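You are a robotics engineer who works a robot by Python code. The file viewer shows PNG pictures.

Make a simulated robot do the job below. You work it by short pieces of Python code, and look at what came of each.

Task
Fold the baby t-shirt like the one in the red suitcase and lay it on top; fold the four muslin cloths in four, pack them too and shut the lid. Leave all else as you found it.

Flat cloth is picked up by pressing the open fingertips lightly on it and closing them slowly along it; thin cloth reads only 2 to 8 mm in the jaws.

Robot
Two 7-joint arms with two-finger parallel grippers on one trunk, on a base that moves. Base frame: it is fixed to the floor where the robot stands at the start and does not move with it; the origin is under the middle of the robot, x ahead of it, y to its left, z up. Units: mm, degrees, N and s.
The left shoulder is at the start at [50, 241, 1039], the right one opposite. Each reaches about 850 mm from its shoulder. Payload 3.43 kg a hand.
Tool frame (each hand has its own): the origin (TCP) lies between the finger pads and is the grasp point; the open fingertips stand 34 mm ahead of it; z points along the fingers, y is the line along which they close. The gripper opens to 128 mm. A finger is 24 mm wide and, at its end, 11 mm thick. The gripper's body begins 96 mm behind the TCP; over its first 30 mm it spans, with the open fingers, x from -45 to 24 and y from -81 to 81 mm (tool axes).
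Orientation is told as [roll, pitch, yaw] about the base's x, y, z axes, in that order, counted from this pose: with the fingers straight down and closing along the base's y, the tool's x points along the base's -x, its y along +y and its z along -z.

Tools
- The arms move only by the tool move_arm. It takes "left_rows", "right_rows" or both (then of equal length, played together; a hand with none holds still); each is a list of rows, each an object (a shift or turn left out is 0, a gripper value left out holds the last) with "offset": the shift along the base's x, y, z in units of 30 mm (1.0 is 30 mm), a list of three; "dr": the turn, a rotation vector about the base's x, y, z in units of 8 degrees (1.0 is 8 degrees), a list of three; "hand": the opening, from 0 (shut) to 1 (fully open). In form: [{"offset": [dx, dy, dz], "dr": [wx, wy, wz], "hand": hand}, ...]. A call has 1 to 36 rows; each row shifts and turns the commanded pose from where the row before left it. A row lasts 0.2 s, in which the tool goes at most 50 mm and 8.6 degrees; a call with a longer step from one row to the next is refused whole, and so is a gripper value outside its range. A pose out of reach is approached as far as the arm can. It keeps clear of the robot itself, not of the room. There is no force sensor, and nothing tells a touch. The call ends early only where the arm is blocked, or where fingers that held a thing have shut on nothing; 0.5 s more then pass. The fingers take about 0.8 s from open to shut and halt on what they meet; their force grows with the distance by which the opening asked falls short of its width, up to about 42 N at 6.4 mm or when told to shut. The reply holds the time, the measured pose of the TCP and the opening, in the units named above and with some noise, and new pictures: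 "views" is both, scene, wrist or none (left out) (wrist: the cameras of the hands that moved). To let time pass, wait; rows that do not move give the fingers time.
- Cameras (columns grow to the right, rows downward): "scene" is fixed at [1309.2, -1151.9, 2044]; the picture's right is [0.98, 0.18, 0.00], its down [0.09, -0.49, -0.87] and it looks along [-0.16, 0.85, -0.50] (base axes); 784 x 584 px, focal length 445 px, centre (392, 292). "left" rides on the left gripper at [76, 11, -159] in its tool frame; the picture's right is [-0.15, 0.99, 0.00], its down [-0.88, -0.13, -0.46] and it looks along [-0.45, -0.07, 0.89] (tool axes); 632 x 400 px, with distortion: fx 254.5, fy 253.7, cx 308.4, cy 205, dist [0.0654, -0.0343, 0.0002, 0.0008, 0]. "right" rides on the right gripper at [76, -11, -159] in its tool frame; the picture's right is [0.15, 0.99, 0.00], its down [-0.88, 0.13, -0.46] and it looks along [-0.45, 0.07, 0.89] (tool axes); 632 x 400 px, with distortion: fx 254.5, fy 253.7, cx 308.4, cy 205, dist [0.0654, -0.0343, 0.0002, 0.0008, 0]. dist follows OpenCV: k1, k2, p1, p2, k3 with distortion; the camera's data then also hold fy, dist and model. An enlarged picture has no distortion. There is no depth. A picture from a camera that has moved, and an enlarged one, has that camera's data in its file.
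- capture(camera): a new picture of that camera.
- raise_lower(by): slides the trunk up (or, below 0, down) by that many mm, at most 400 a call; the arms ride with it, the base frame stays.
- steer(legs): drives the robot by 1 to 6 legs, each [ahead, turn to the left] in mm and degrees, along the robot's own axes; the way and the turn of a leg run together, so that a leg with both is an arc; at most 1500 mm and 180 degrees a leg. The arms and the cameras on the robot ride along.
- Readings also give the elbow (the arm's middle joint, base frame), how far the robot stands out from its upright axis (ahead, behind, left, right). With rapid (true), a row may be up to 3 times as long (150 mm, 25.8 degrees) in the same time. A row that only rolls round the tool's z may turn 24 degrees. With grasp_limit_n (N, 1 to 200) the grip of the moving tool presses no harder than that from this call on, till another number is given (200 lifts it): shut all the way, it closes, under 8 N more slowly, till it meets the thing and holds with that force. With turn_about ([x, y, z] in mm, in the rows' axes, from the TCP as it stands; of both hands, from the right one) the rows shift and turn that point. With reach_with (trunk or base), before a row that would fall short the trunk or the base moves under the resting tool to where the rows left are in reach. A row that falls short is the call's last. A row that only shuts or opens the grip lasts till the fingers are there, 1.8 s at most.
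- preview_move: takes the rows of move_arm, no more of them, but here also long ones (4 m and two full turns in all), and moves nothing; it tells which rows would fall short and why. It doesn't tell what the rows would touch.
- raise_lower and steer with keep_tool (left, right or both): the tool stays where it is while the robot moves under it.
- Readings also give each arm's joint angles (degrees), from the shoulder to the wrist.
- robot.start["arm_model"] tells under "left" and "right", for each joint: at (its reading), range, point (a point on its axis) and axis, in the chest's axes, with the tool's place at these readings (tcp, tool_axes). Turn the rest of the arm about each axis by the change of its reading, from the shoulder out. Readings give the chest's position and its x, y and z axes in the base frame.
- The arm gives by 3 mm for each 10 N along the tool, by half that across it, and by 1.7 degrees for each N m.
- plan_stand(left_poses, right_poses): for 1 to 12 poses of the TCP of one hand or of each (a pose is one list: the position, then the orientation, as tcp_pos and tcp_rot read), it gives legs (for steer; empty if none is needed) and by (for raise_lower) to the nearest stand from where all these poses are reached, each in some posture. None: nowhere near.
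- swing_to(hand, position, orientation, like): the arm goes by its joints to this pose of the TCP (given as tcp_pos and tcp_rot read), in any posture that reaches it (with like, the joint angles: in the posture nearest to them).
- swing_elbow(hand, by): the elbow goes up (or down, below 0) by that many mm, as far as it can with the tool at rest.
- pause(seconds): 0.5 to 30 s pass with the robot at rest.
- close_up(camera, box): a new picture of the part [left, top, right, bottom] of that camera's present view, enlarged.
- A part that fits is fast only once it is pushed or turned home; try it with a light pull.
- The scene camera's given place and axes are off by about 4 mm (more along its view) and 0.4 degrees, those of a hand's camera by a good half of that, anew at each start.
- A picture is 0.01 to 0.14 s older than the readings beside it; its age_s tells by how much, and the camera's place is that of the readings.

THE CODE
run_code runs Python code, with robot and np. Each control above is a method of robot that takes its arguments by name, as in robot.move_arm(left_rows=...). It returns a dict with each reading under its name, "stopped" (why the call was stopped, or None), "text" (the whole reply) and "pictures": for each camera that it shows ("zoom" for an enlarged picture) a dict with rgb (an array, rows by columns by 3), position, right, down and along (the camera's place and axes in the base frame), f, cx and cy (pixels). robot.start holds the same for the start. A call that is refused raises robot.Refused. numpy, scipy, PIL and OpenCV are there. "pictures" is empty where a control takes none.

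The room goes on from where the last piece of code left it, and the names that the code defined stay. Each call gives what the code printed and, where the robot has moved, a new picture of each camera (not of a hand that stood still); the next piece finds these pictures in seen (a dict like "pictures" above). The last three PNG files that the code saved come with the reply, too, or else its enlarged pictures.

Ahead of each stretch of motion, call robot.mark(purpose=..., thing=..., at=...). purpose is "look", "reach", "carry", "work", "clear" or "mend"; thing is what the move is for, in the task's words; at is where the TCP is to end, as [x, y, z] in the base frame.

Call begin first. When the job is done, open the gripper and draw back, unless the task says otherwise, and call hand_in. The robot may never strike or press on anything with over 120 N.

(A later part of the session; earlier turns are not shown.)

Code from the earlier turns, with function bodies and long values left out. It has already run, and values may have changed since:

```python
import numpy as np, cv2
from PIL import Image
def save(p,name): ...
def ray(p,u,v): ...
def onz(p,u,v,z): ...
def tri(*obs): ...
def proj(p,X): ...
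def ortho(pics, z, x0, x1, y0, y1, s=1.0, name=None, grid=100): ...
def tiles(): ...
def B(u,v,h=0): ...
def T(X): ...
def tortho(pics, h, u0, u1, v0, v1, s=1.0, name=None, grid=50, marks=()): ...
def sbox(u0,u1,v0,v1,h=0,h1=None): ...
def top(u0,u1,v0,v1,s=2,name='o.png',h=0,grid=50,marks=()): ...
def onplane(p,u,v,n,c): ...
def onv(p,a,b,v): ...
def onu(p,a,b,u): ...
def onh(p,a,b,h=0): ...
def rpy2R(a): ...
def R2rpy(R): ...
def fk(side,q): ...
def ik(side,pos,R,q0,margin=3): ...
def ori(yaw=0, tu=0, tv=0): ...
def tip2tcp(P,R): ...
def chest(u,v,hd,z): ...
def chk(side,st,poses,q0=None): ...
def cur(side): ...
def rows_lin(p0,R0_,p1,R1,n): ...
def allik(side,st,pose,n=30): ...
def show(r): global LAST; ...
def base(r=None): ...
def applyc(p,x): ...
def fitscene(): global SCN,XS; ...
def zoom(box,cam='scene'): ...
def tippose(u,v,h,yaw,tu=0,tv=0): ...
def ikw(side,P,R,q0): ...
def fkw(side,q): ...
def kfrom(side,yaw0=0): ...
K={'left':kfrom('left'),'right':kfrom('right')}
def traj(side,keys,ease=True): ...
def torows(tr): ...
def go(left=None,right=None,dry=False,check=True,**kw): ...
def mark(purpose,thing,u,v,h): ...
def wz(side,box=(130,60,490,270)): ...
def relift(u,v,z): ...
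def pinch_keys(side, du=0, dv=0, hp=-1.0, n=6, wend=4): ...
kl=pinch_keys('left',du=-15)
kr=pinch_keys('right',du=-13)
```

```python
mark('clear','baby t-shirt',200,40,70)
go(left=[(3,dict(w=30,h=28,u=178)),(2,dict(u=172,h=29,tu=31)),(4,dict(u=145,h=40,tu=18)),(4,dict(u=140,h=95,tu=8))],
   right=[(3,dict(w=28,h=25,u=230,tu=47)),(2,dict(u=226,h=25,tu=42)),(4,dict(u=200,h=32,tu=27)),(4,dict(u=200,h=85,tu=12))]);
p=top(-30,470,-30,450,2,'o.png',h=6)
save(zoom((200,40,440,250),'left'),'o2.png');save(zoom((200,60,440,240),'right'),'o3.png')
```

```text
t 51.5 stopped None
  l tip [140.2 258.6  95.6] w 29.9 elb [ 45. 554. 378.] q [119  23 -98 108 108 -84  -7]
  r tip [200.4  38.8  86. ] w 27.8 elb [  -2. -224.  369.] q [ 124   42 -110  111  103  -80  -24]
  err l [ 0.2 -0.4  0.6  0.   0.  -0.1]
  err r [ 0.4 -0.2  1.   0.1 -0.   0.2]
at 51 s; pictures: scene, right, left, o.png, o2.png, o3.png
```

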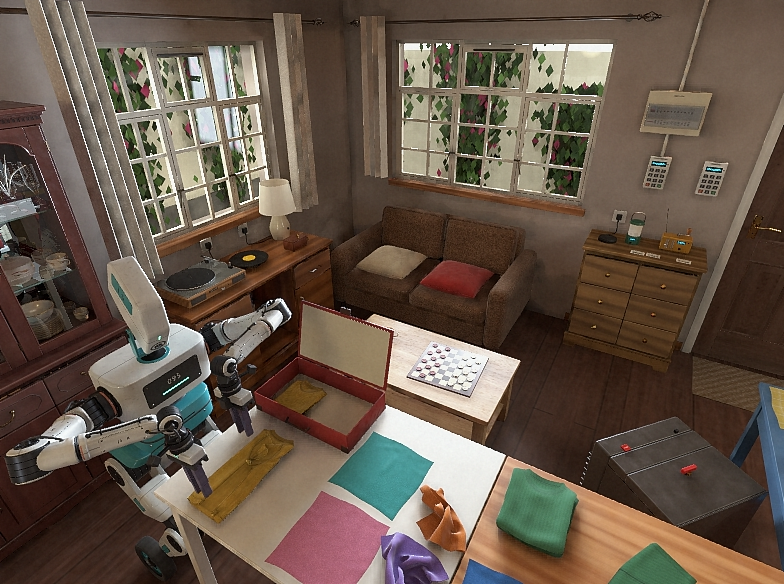

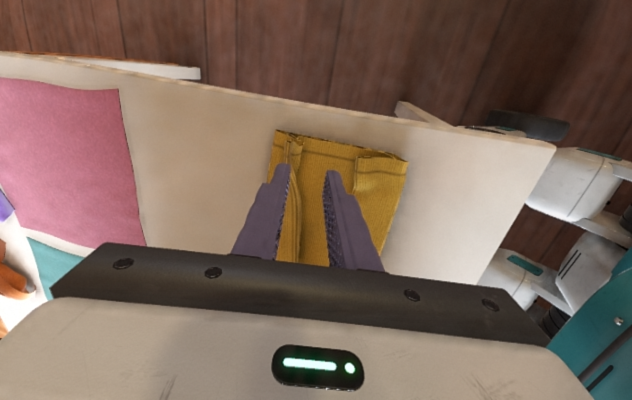

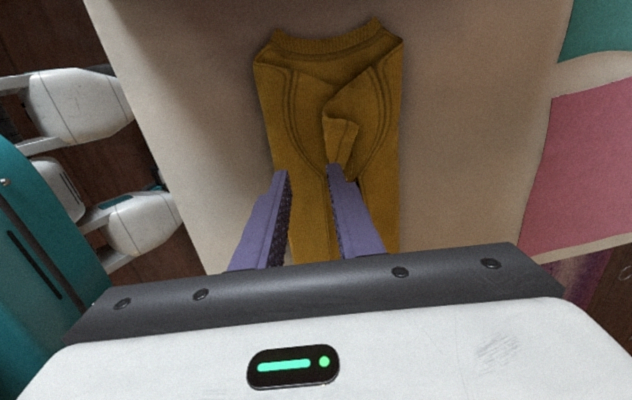

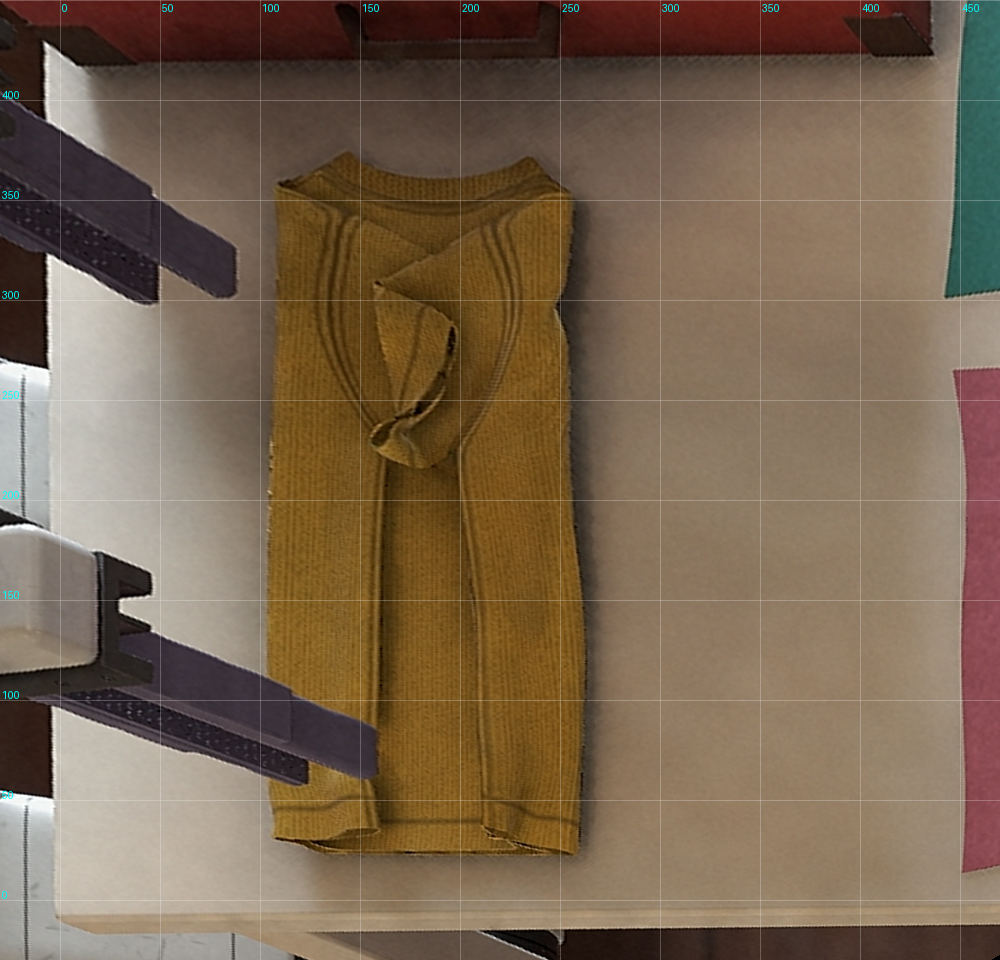

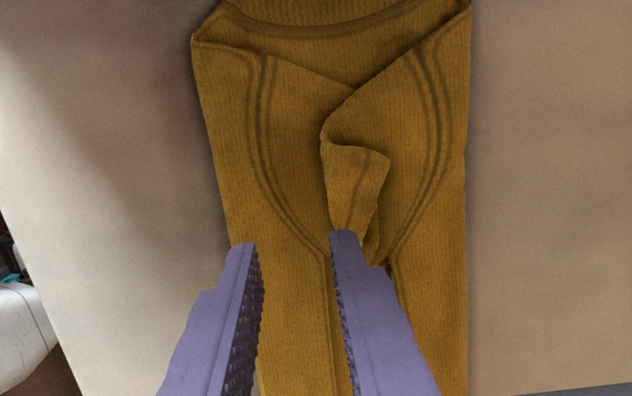

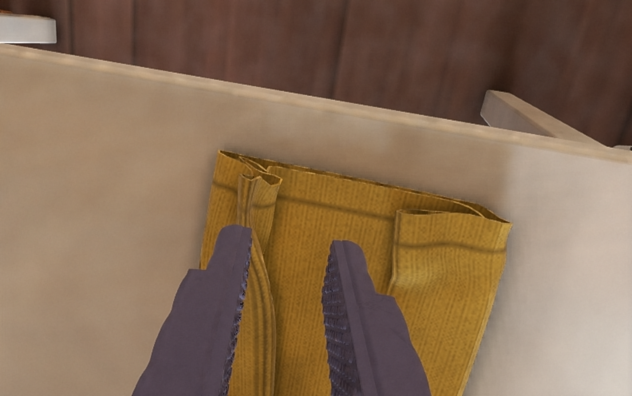

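```python
Pa=zoom((235,440,285,478));save(Pa,'o.png');Pb=zoom((195,490,245,528));save(Pb,'o2.png')
Pl=zoom((290,100,390,180),'left');Pr=zoom((260,120,360,190),'right')
Image.fromarray(np.vstack([Pl['rgb'],Pr['rgb']])).save('o3.png')
```

```text
at 51 s; pictures: o.png, o2.png, o3.png
```

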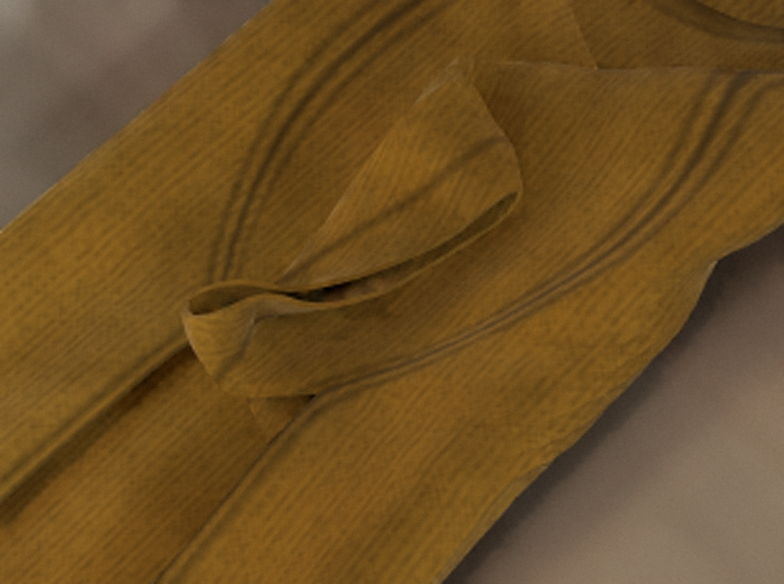

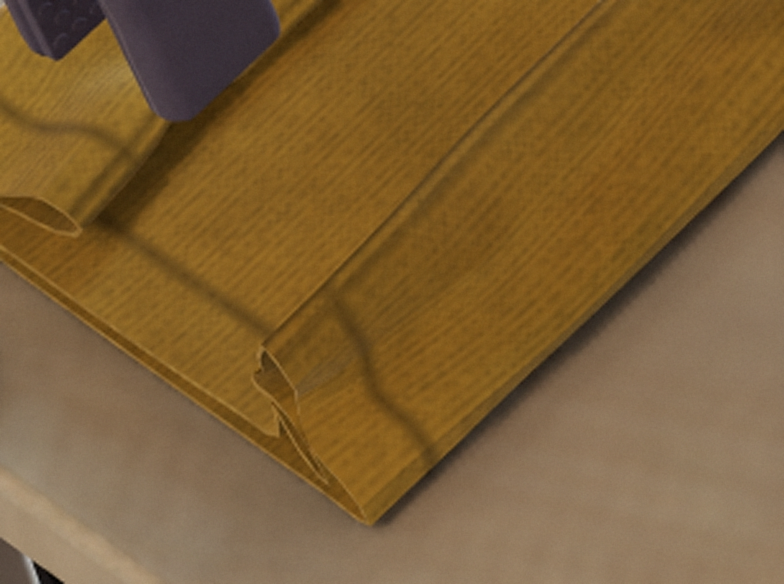

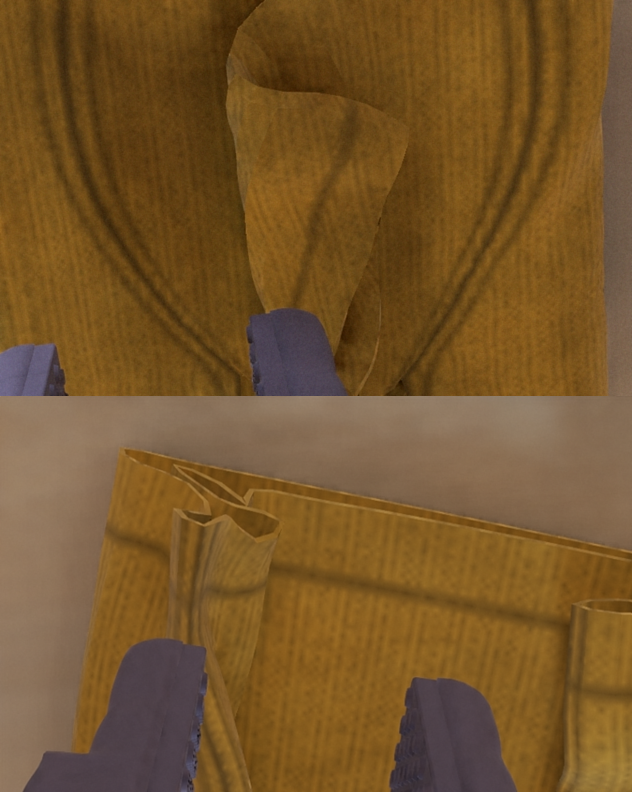

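```python
def triT(*o):
    X,e=tri(*o);return T(X),e
print('cuff tip',triT((Pa,518,192),(Pl,408,126)))
print('fold top',triT((Pa,462,62),(Pl,233,52)))
print('hem top',triT((Pb,263,345),(Pr,205,124)),'hem corner',triT((Pb,370,524),(Pr,123,53)),'other flap',triT((Pb,80,230),(Pr,575,208)))
# test spacing of the two hands for the half fold (preview only)
def pv(left=None,right=None):
    go(left=left,right=right,dry=True)
pv(left=[(10,dict(u=130,v=200,h=90,yaw=-45,tu=15)),(10,dict(u=130,v=48,h=40,yaw=0,tu=20)),(6,dict(h=2))],right=[(10,dict(u=240,v=40,h=70,yaw=135,tu=0)),(10,dict(u=236,v=48,h=40,yaw=180,tu=0)),(6,dict(h=2))])
```

```text
cuff tip (array([207.1, 280.2,  20.4]), [0.6, 0.6])
fold top (array([171.1, 300.5,  21.2]), [1.3, 1.3])
hem top (array([232.7,  25.1,  36. ]), [1.7, 1.7]) hem corner (array([258. ,  22.1,   5.3]), [1.0, 1.0]) other flap (array([167.6,  30.7,  16.5]), [1.0, 1.0])
left rows 26 max step 22 mm 6.0 deg
right rows 26 max step 8 mm 6.0 deg
PREVIEW: every row is in reach
at 51 s; pictures: scene
```

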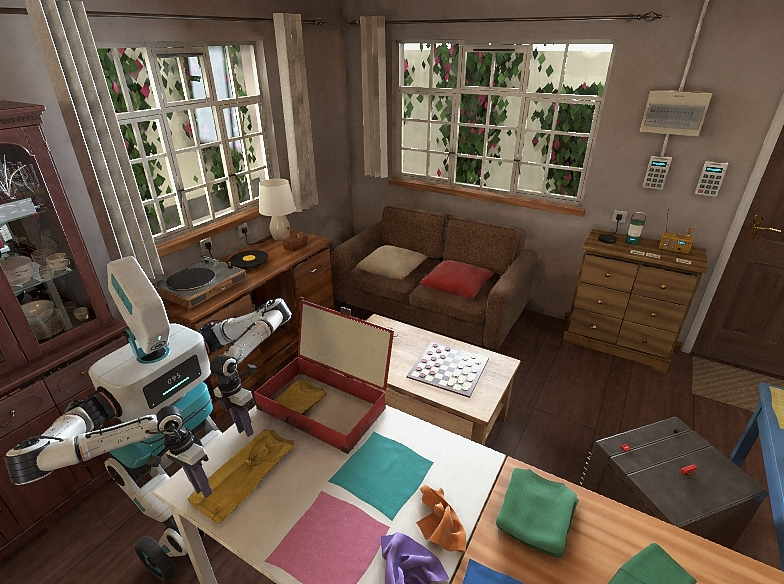

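```python
mark('work','baby t-shirt',120,274,13)
go(left=[(5,dict(u=240,v=274,h=50,tu=0)),(3,dict(u=246,h=13)),(2,dict(u=232,h=12)),(7,dict(u=135,h=13)),(4,dict(u=112,h=50,v=268))],
   right=[(5,dict(u=278,v=43,h=55,tu=0)),(3,dict(u=282,h=13)),(2,dict(u=272,h=12)),(7,dict(u=205,h=11)),(4,dict(u=200,h=50))]);
p=top(-30,470,-30,450,2,'o.png',h=6)
save(zoom((200,40,440,250),'left'),'o2.png');save(zoom((200,60,440,240),'right'),'o3.png')
```

```text
t 56.2 stopped None
  l tip [112.6 268.   50.9] w 29.9 elb [ 55. 562. 350.] q [ 113   24 -100  110  110  -83   -7]
  r tip [200.7  43.   50.3] w 27.8 elb [  26. -200.  351.] q [ 117   37 -111  100  110  -83  -32]
  err l [ 0.6  0.   0.9 -0.   0.1  0.1]
  err r [ 0.7 -0.   0.3 -0.   0.3  0. ]
at 56 s; pictures: scene, right, left, o.png, o2.png, o3.png
```

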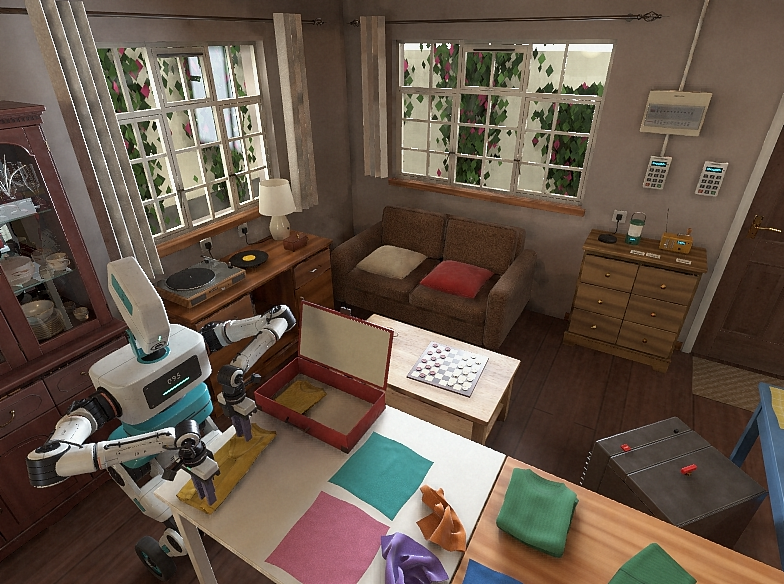

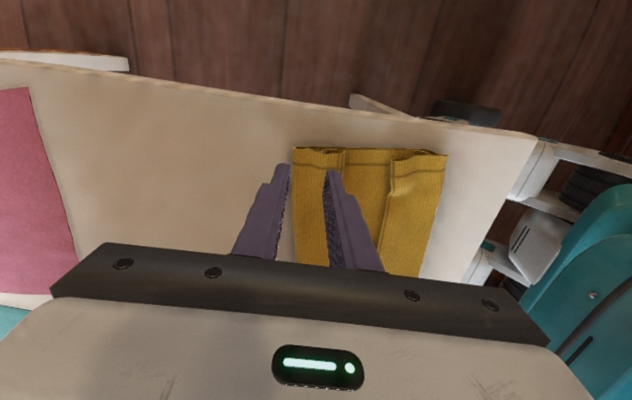

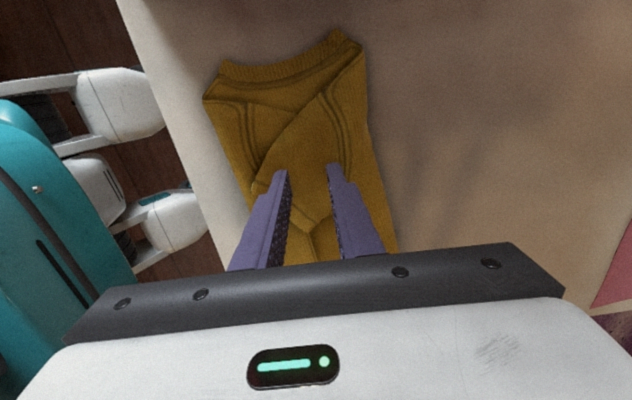

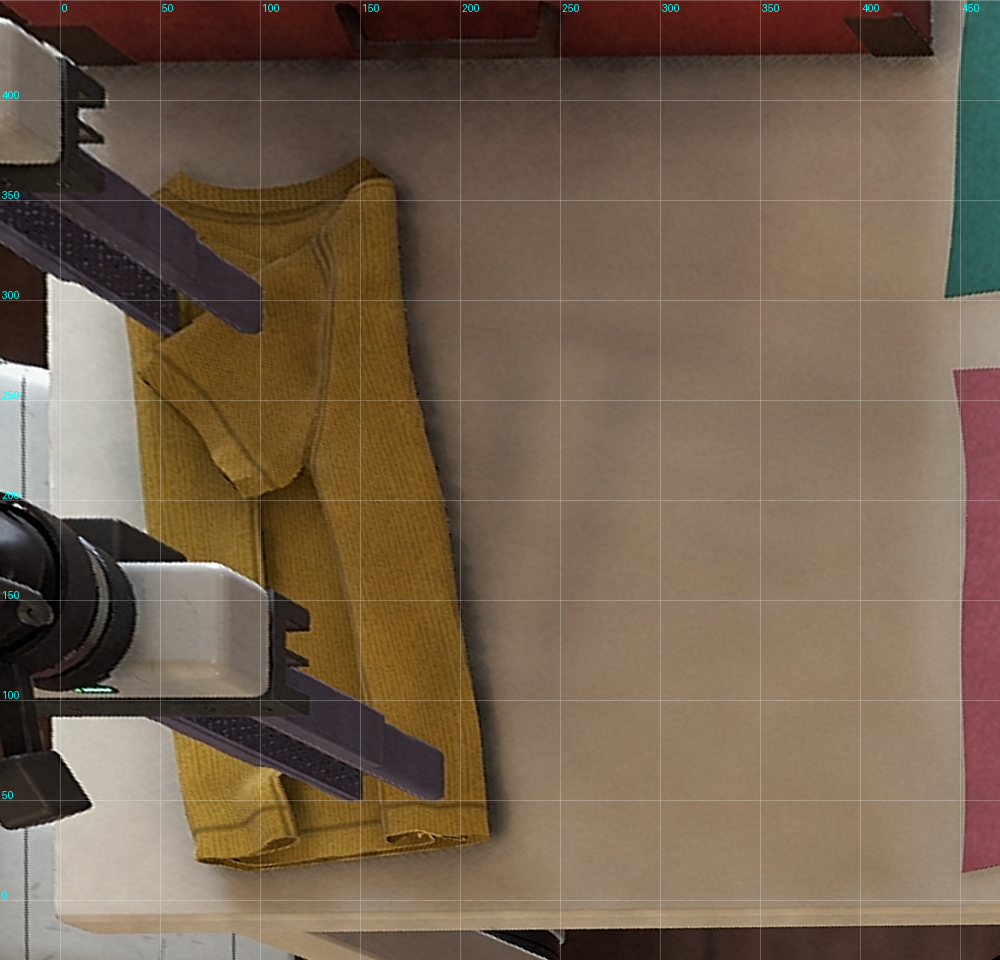

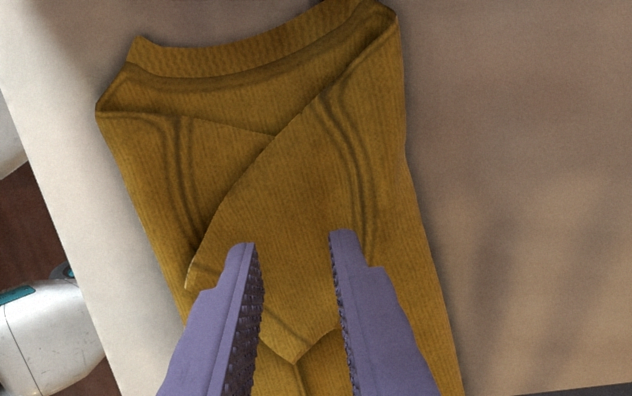

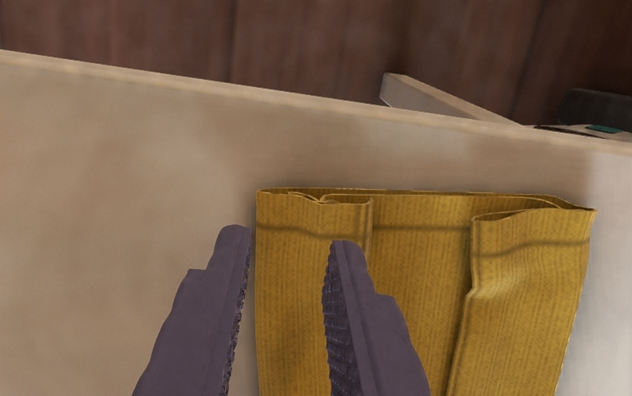

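```python
a=tortho([wz('left',(150,0,450,200))],8,0,240,200,400,3.5,'o2.png')
b=tortho([wz('right',(250,100,500,260))],4,20,260,-20,120,3.5,'o3.png')
ang=6.3;ea=np.array([-np.sin(np.radians(ang)),np.cos(np.radians(ang))]);eb=np.array([ea[1],-ea[0]]);H0=np.array([141.5,23.5])
def SP(s,b,**k):
    q=H0+s*ea+b*eb;return dict(u=q[0],v=q[1],**k)
Kl=[(8,dict(u=95,v=150,h=75,yaw=-45,tu=3,w=38)),(9,SP(31,-49,h=35,yaw=ang,tu=8)),(3,dict(h=2)),(6,SP(168,-47,h=104,tu=6)),(6,SP(283,-46,h=26,tu=4))]
Kr=[(8,dict(u=215,v=45,h=65,yaw=140,tu=-6,w=38)),(9,SP(31,48,h=35,yaw=180+ang,tu=-8)),(3,dict(h=2)),(6,SP(168,47,h=104,tu=-10)),(6,SP(283,46,h=26,tu=-12))]
pv(Kl,Kr)
```

```text
left rows 32 max step 39 mm 7.6 deg
right rows 32 max step 39 mm 7.7 deg
PREVIEW: every row is in reach
at 56 s; pictures: scene, o2.png, o3.png
```

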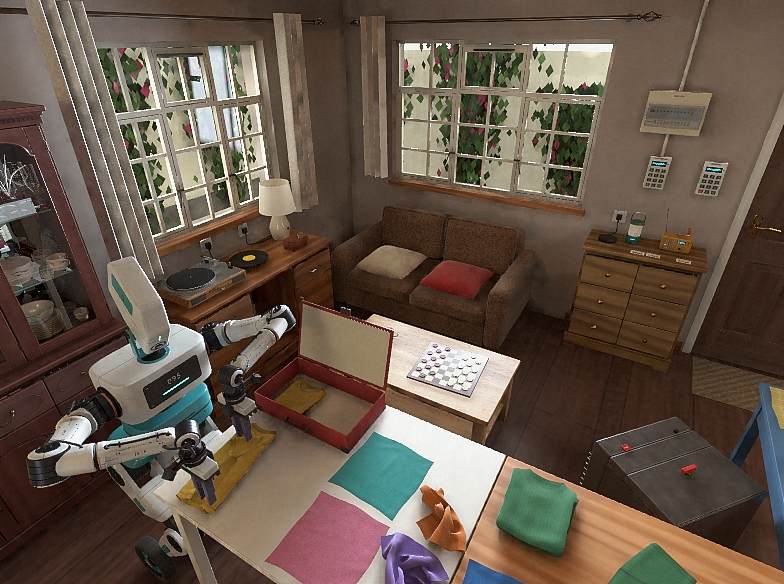

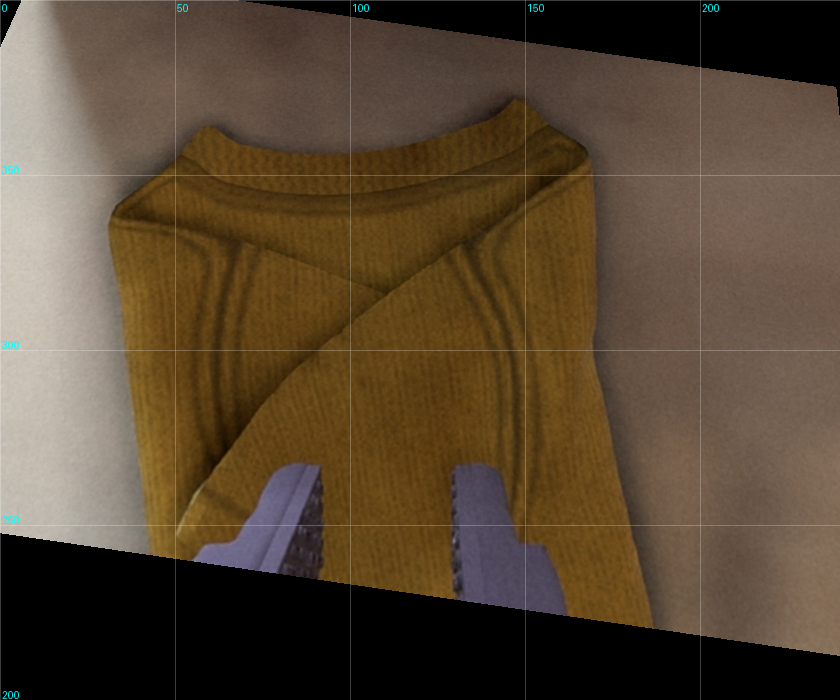

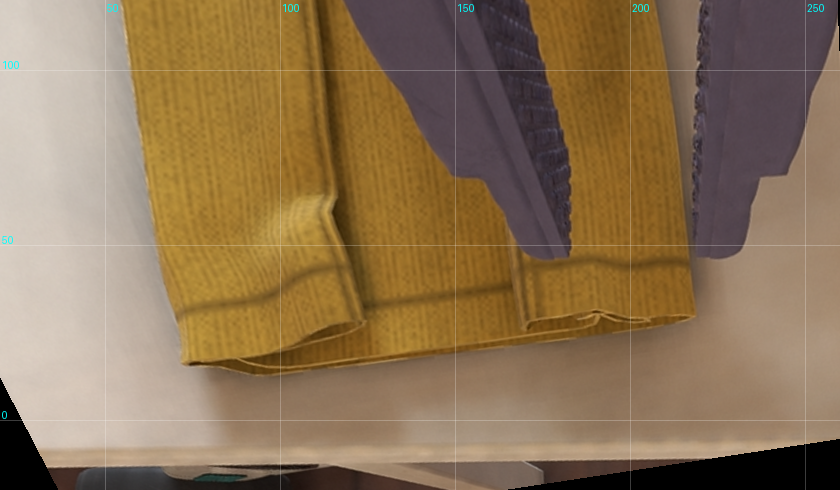

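```python
ang=7.5;ea=np.array([-np.sin(np.radians(ang)),np.cos(np.radians(ang))]);eb=np.array([ea[1],-ea[0]]);H0=np.array([145,20.])
def close_keys(w,d,n=6,lag=2):
    # close from w over n rows; the hand shifts by d (u,v) lag rows later, so that one finger stays where it is
    ks=[]
    for i in range(1,n+lag+2):
        k=dict(w=max(0,w*(1-i/n)),dh=0.1)
        if lag<i<=n+lag: k.update(du=d[0]/n,dv=d[1]/n)
        ks.append((1,k))
    return ks
mark('reach','baby t-shirt',*(H0+28*ea+48*eb),2)
Kl=[(8,dict(u=95,v=150,h=75,yaw=-45,tu=3,w=36)),(9,SP(29,-48,h=35,yaw=ang,tu=8)),(3,dict(h=12)),(2,dict(h=2.5))]
Kr=[(8,dict(u=215,v=45,h=65,yaw=140,tu=-6,w=36)),(9,SP(28,48,h=35,yaw=180+ang,tu=-8)),(3,dict(h=12)),(2,dict(h=2.5))]
go(left=Kl,right=Kr)
save(zoom((200,100,440,250),'left'),'o2.png');save(zoom((200,100,440,250),'right'),'o3.png')
```

```text
t 61.5 stopped None
  l tip [93.7 41.8  5.8] w 36.0 elb [ 72. 341. 297.] q [102 -18 -94  81  94 -85 105]
  r tip [189.6  54.3   5.5] w 34.8 elb [  53. -188.  297.] q [ 104   34 -103   94  108  -89 -130]
  err l [ 0.1 -0.6  3.3  0.2  0.1 -0. ]
  err r [ 0.6  0.2  3.  -0.3 -0.  -0.1]
at 62 s; pictures: scene, right, left, o2.png, o3.png
```

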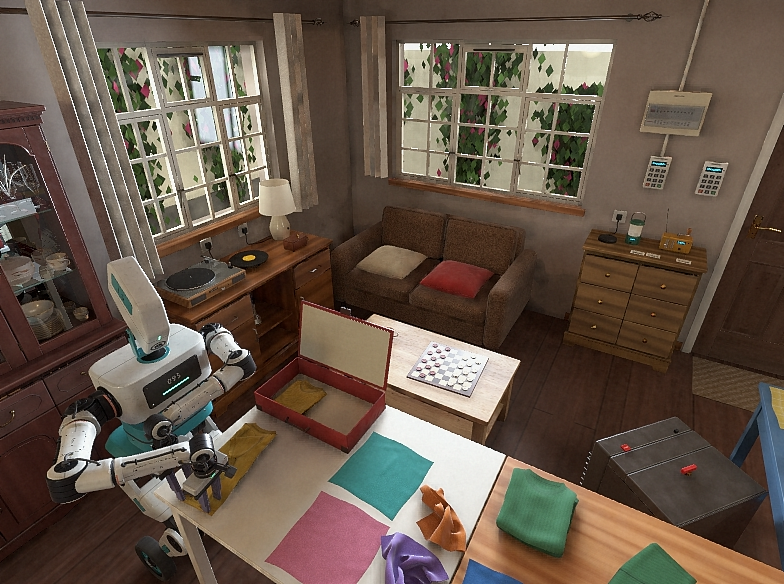

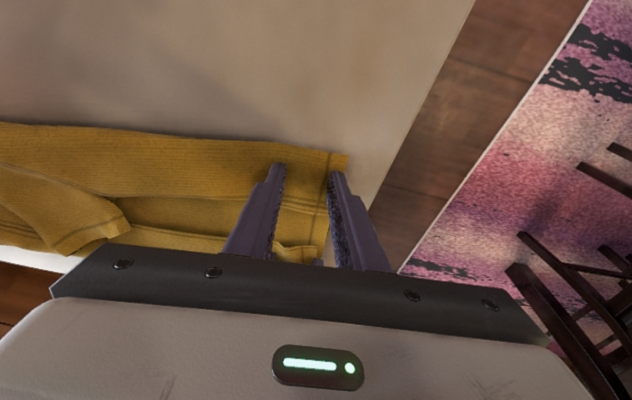

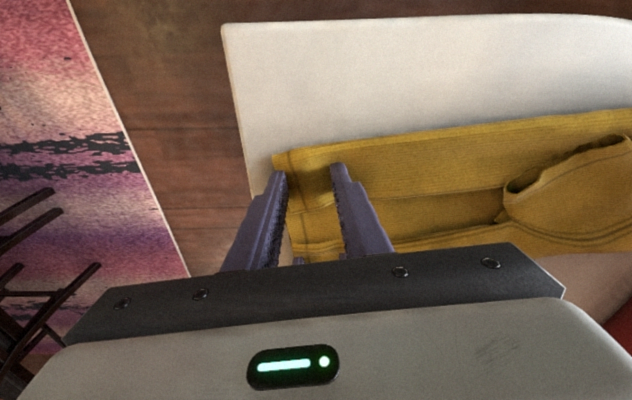

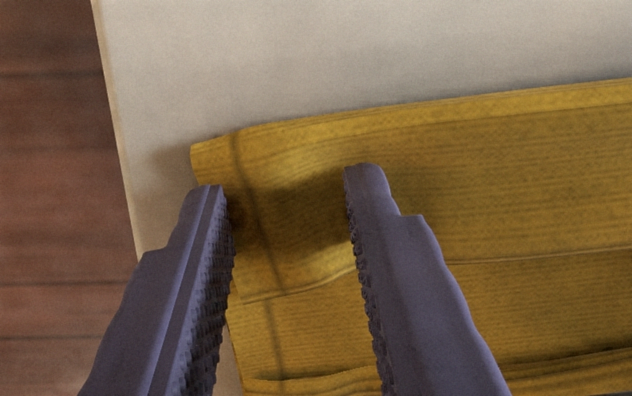

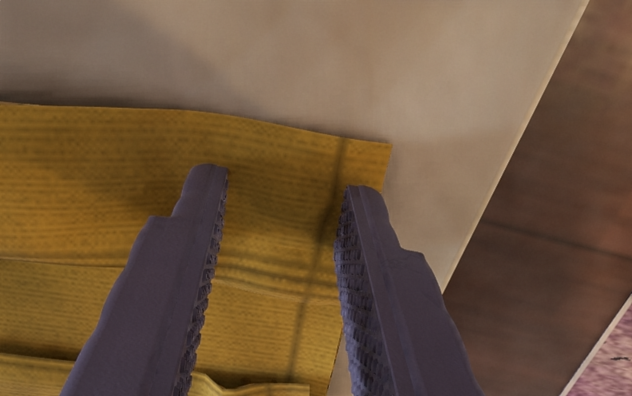

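```python
mark('work','baby t-shirt',*(H0+283*ea+48*eb),26)
ck=close_keys(36,12*ea)
go(left=ck,right=ck)
save(zoom((220,110,400,230),'left'),'o2.png');save(zoom((220,110,400,230),'right'),'o3.png');save(zoom((170,470,250,530)),'o.png')
```

```text
t 64.3 stopped None
  l tip [92.3 53.   6.3] w 5.5 elb [ 75. 352. 298.] q [102 -15 -94  84  94 -86 106]
  r tip [187.8  65.3   5.7] w 4.9 elb [  56. -183.  297.] q [ 103   33 -102   94  108  -89 -129]
  err l [ 0.2 -1.4  2.9  0.1 -0.  -0.1]
  err r [ 0.4 -0.6  2.3  0.1  0.2  0.2]
at 64 s; pictures: scene, right, left, o2.png, o3.png, o.png
```

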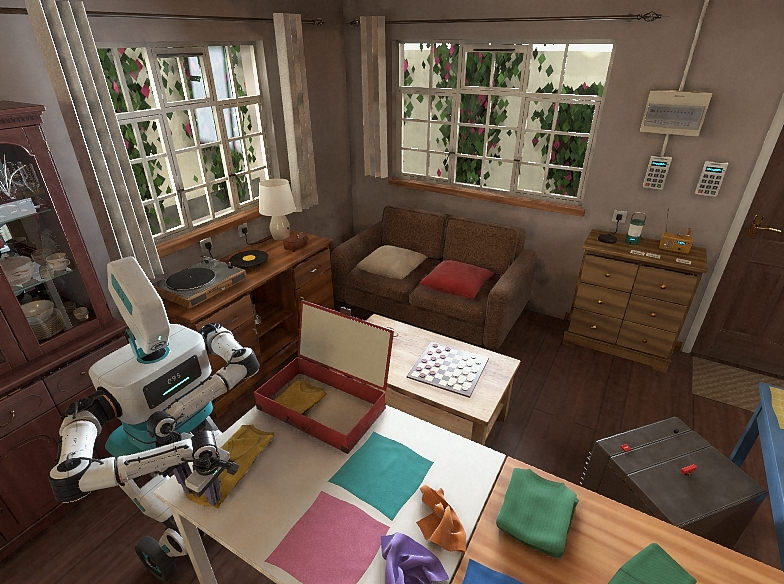

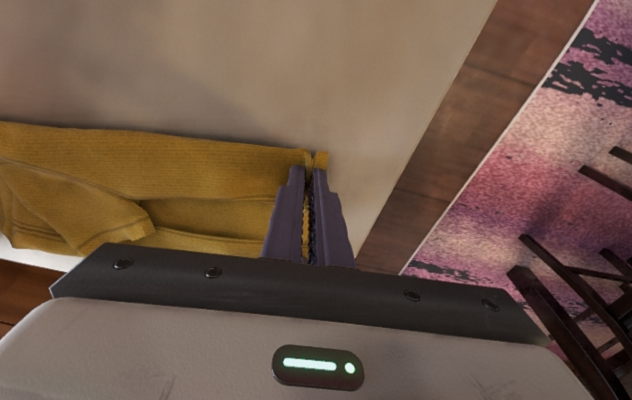

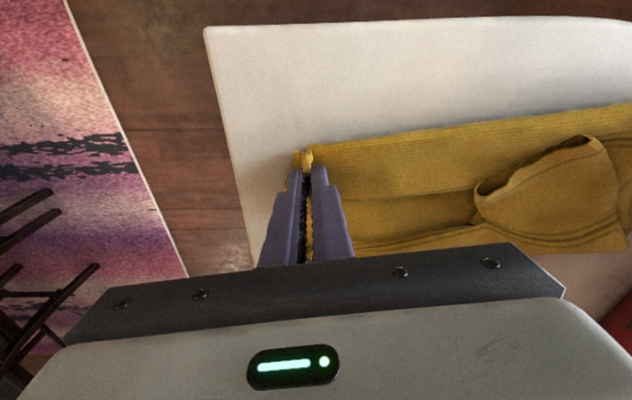

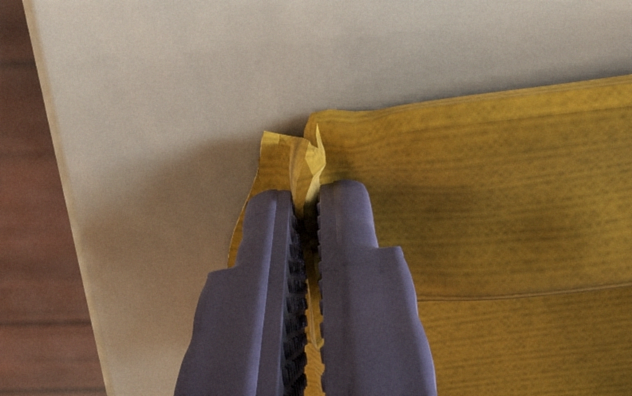

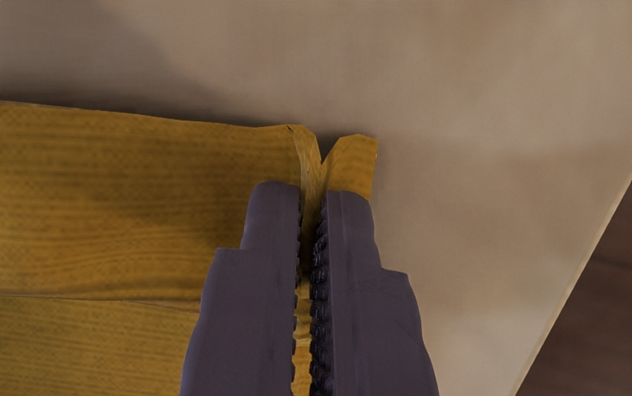

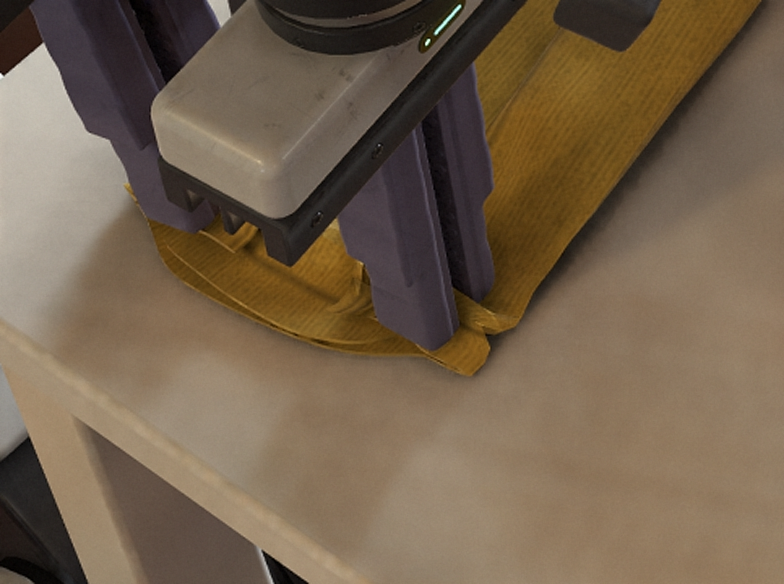

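```python
go(left=[(2,SP(52,-48,h=16)),(4,SP(108,-48,h=62,tu=7)),(4,SP(170,-48,h=104,tu=6))],right=[(2,SP(52,48,h=16)),(4,SP(108,48,h=62,tu=-9)),(4,SP(170,48,h=104,tu=-10))])
save(zoom((160,80,480,260),'left'),'o2.png');save(zoom((160,80,480,260),'right'),'o3.png');save(zoom((170,410,300,520)),'o.png')
```

```text
t 66.9 stopped None
  l tip [ 75.1 182.  104.9] w 5.2 elb [ 76. 480. 348.] q [110   9 -83 107 106 -94 107]
  r tip [170.6 195.1 104.3] w 4.9 elb [ 80. -71. 346.] q [ 111   11  -95   78  119  -97 -121]
  err l [-0.2 -0.3  0.9  0.1  0.3  0. ]
  err r [ 0.2  0.3  0.3  0.2 -0.1  0. ]
at 67 s; pictures: scene, right, left, o2.png, o3.png, o.png
```

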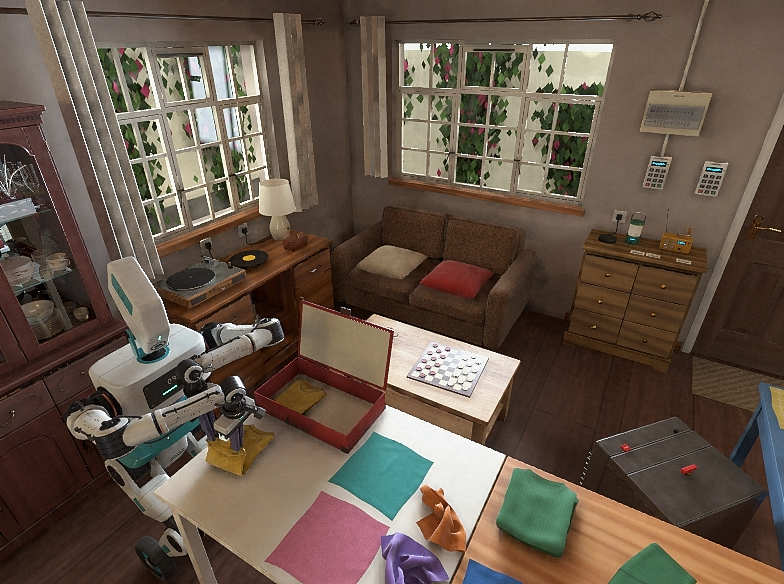

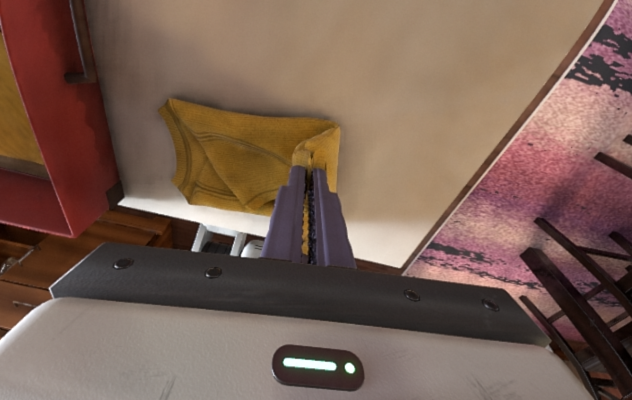

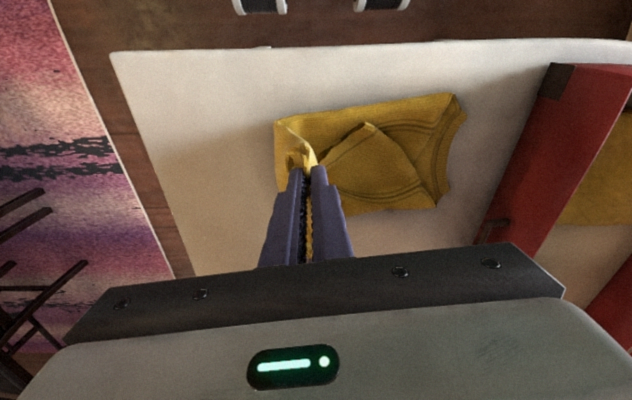

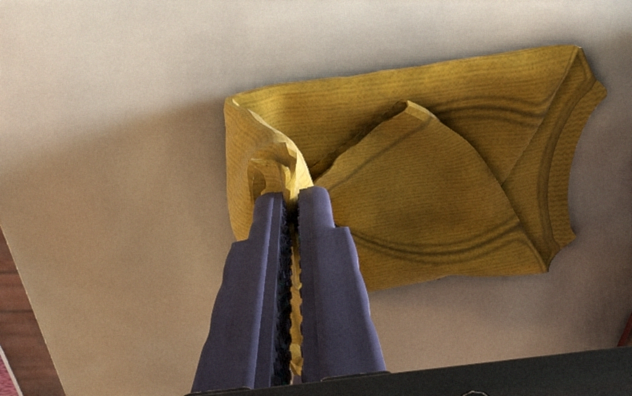

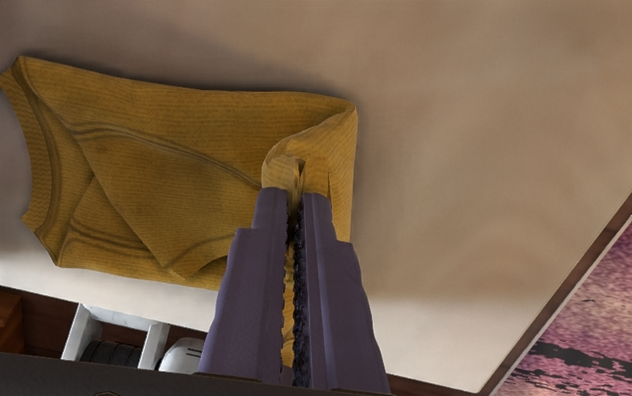

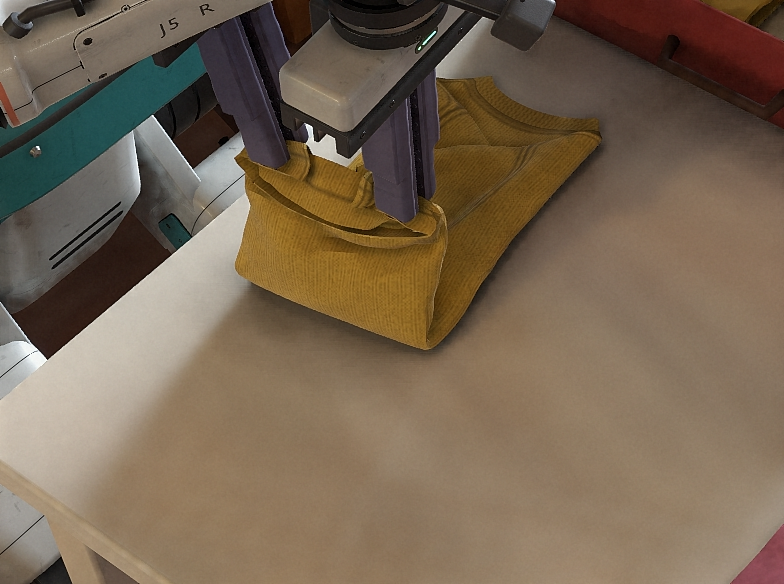

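```python
a=tortho([zoom((250,60,500,240),'left')],8,0,240,140,400,3,None);b=tortho([zoom((140,70,380,240),'right')],8,0,240,140,400,3,None)
pl=zoom((250,60,500,240),'left');tortho([pl],8,0,240,140,400,3,'o.png',marks=[H0+331*ea+68*eb,H0+331*ea-68*eb,H0+165*ea+72*eb,H0+165*ea-72*eb]);
pr=zoom((140,70,380,240),'right');tortho([pr],8,0,240,140,400,3,'o2.png',marks=[H0+331*ea+68*eb,H0+331*ea-68*eb,H0+165*ea+72*eb,H0+165*ea-72*eb]);
```

```text
at 67 s; pictures: o.png, o2.png
```

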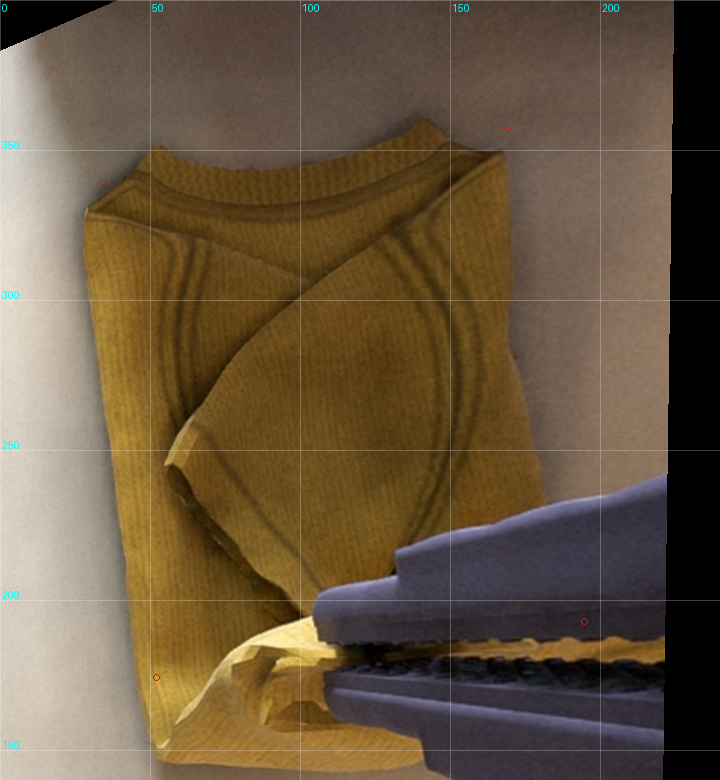

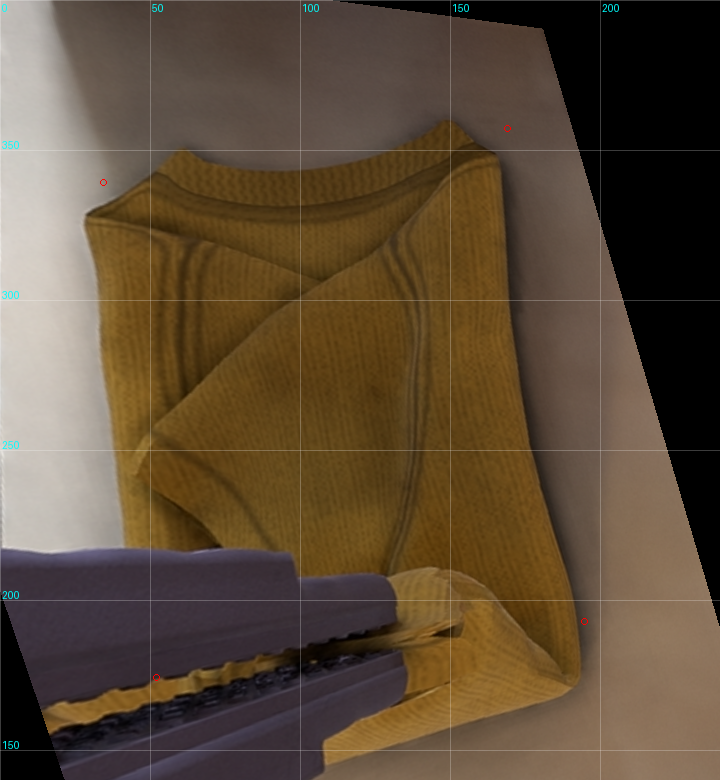

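```python
go(left=[(4,SP(228,-51,h=72,tu=4,tv=-14)),(5,SP(279,-52,h=30,tu=3,tv=-28))],right=[(4,SP(228,45,h=72,tu=-9,tv=-6)),(5,SP(279,44,h=29,tu=-8,tv=-12))])
save(zoom((160,80,480,260),'left'),'o2.png');save(zoom((160,80,480,260),'right'),'o3.png');save(zoom((190,400,300,490)),'o.png')
```

```text
t 69.6 stopped None
  l tip [ 57.1 289.1  30.8] w 5.2 elb [-35. 705. 235.] q [ 87  58 -80 137  97 -68  86]
  r tip [152.3 302.2  29.2] w 4.9 elb [ 74.  80. 300.] q [ 102  -17  -98   55  110 -101 -116]
  err l [ 0.1 -0.7  0.8  0.1  0.1 -0.1]
  err r [ 0.1 -0.2  0.2 -0.1  0.3  0.2]
at 70 s; pictures: scene, right, left, o2.png, o3.png, o.png
```

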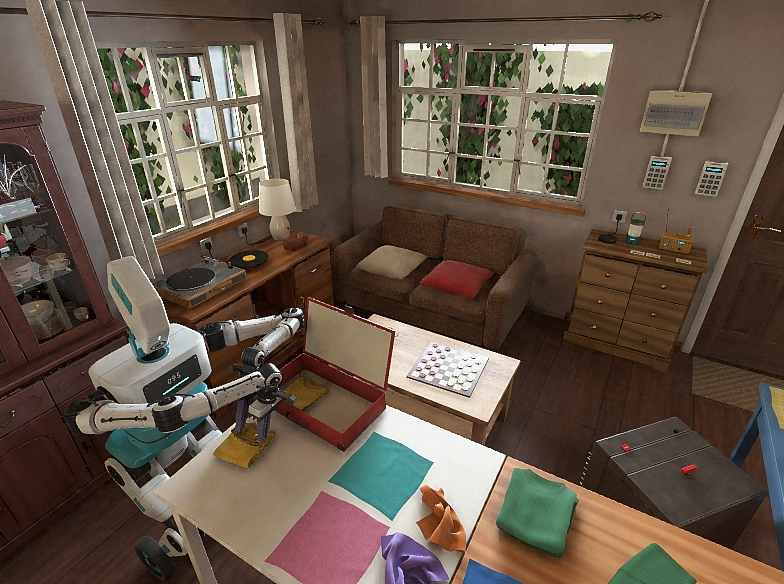

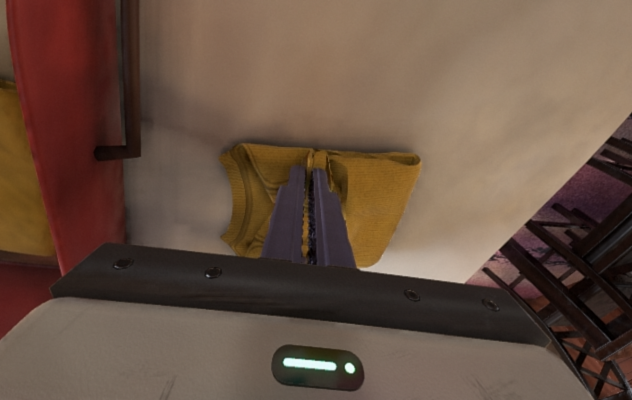

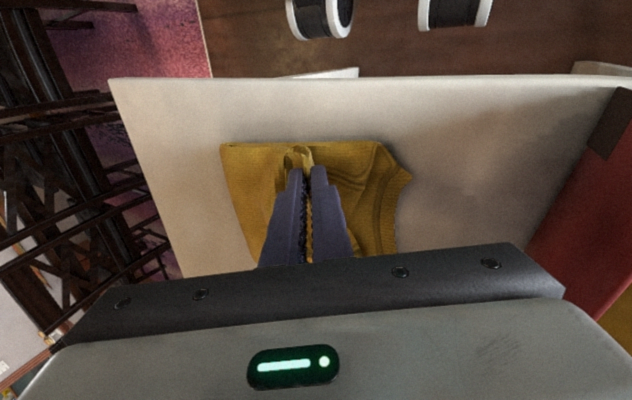

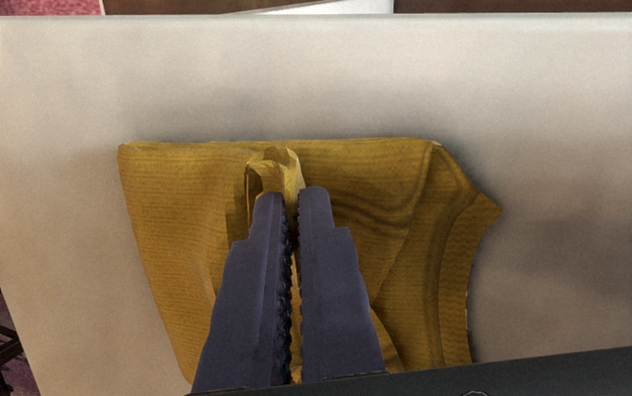

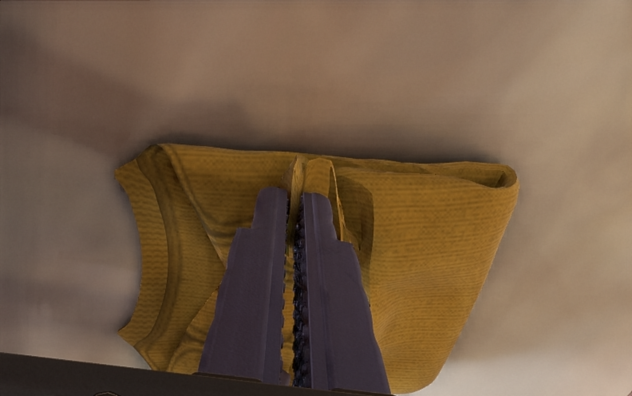

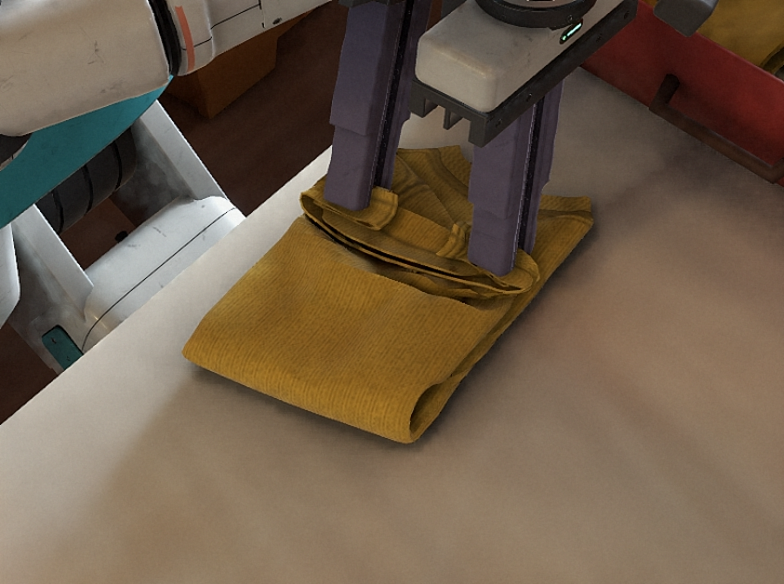

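```python
Zc=zoom((240,280,420,462));save(Zc,'o.png')
Zd=zoom((270,285,340,350));save(Zd,'o2.png')
p=top(-50,500,380,760,2,'o3.png',h=0)
```

```text
at 70 s; pictures: o.png, o2.png, o3.png
```

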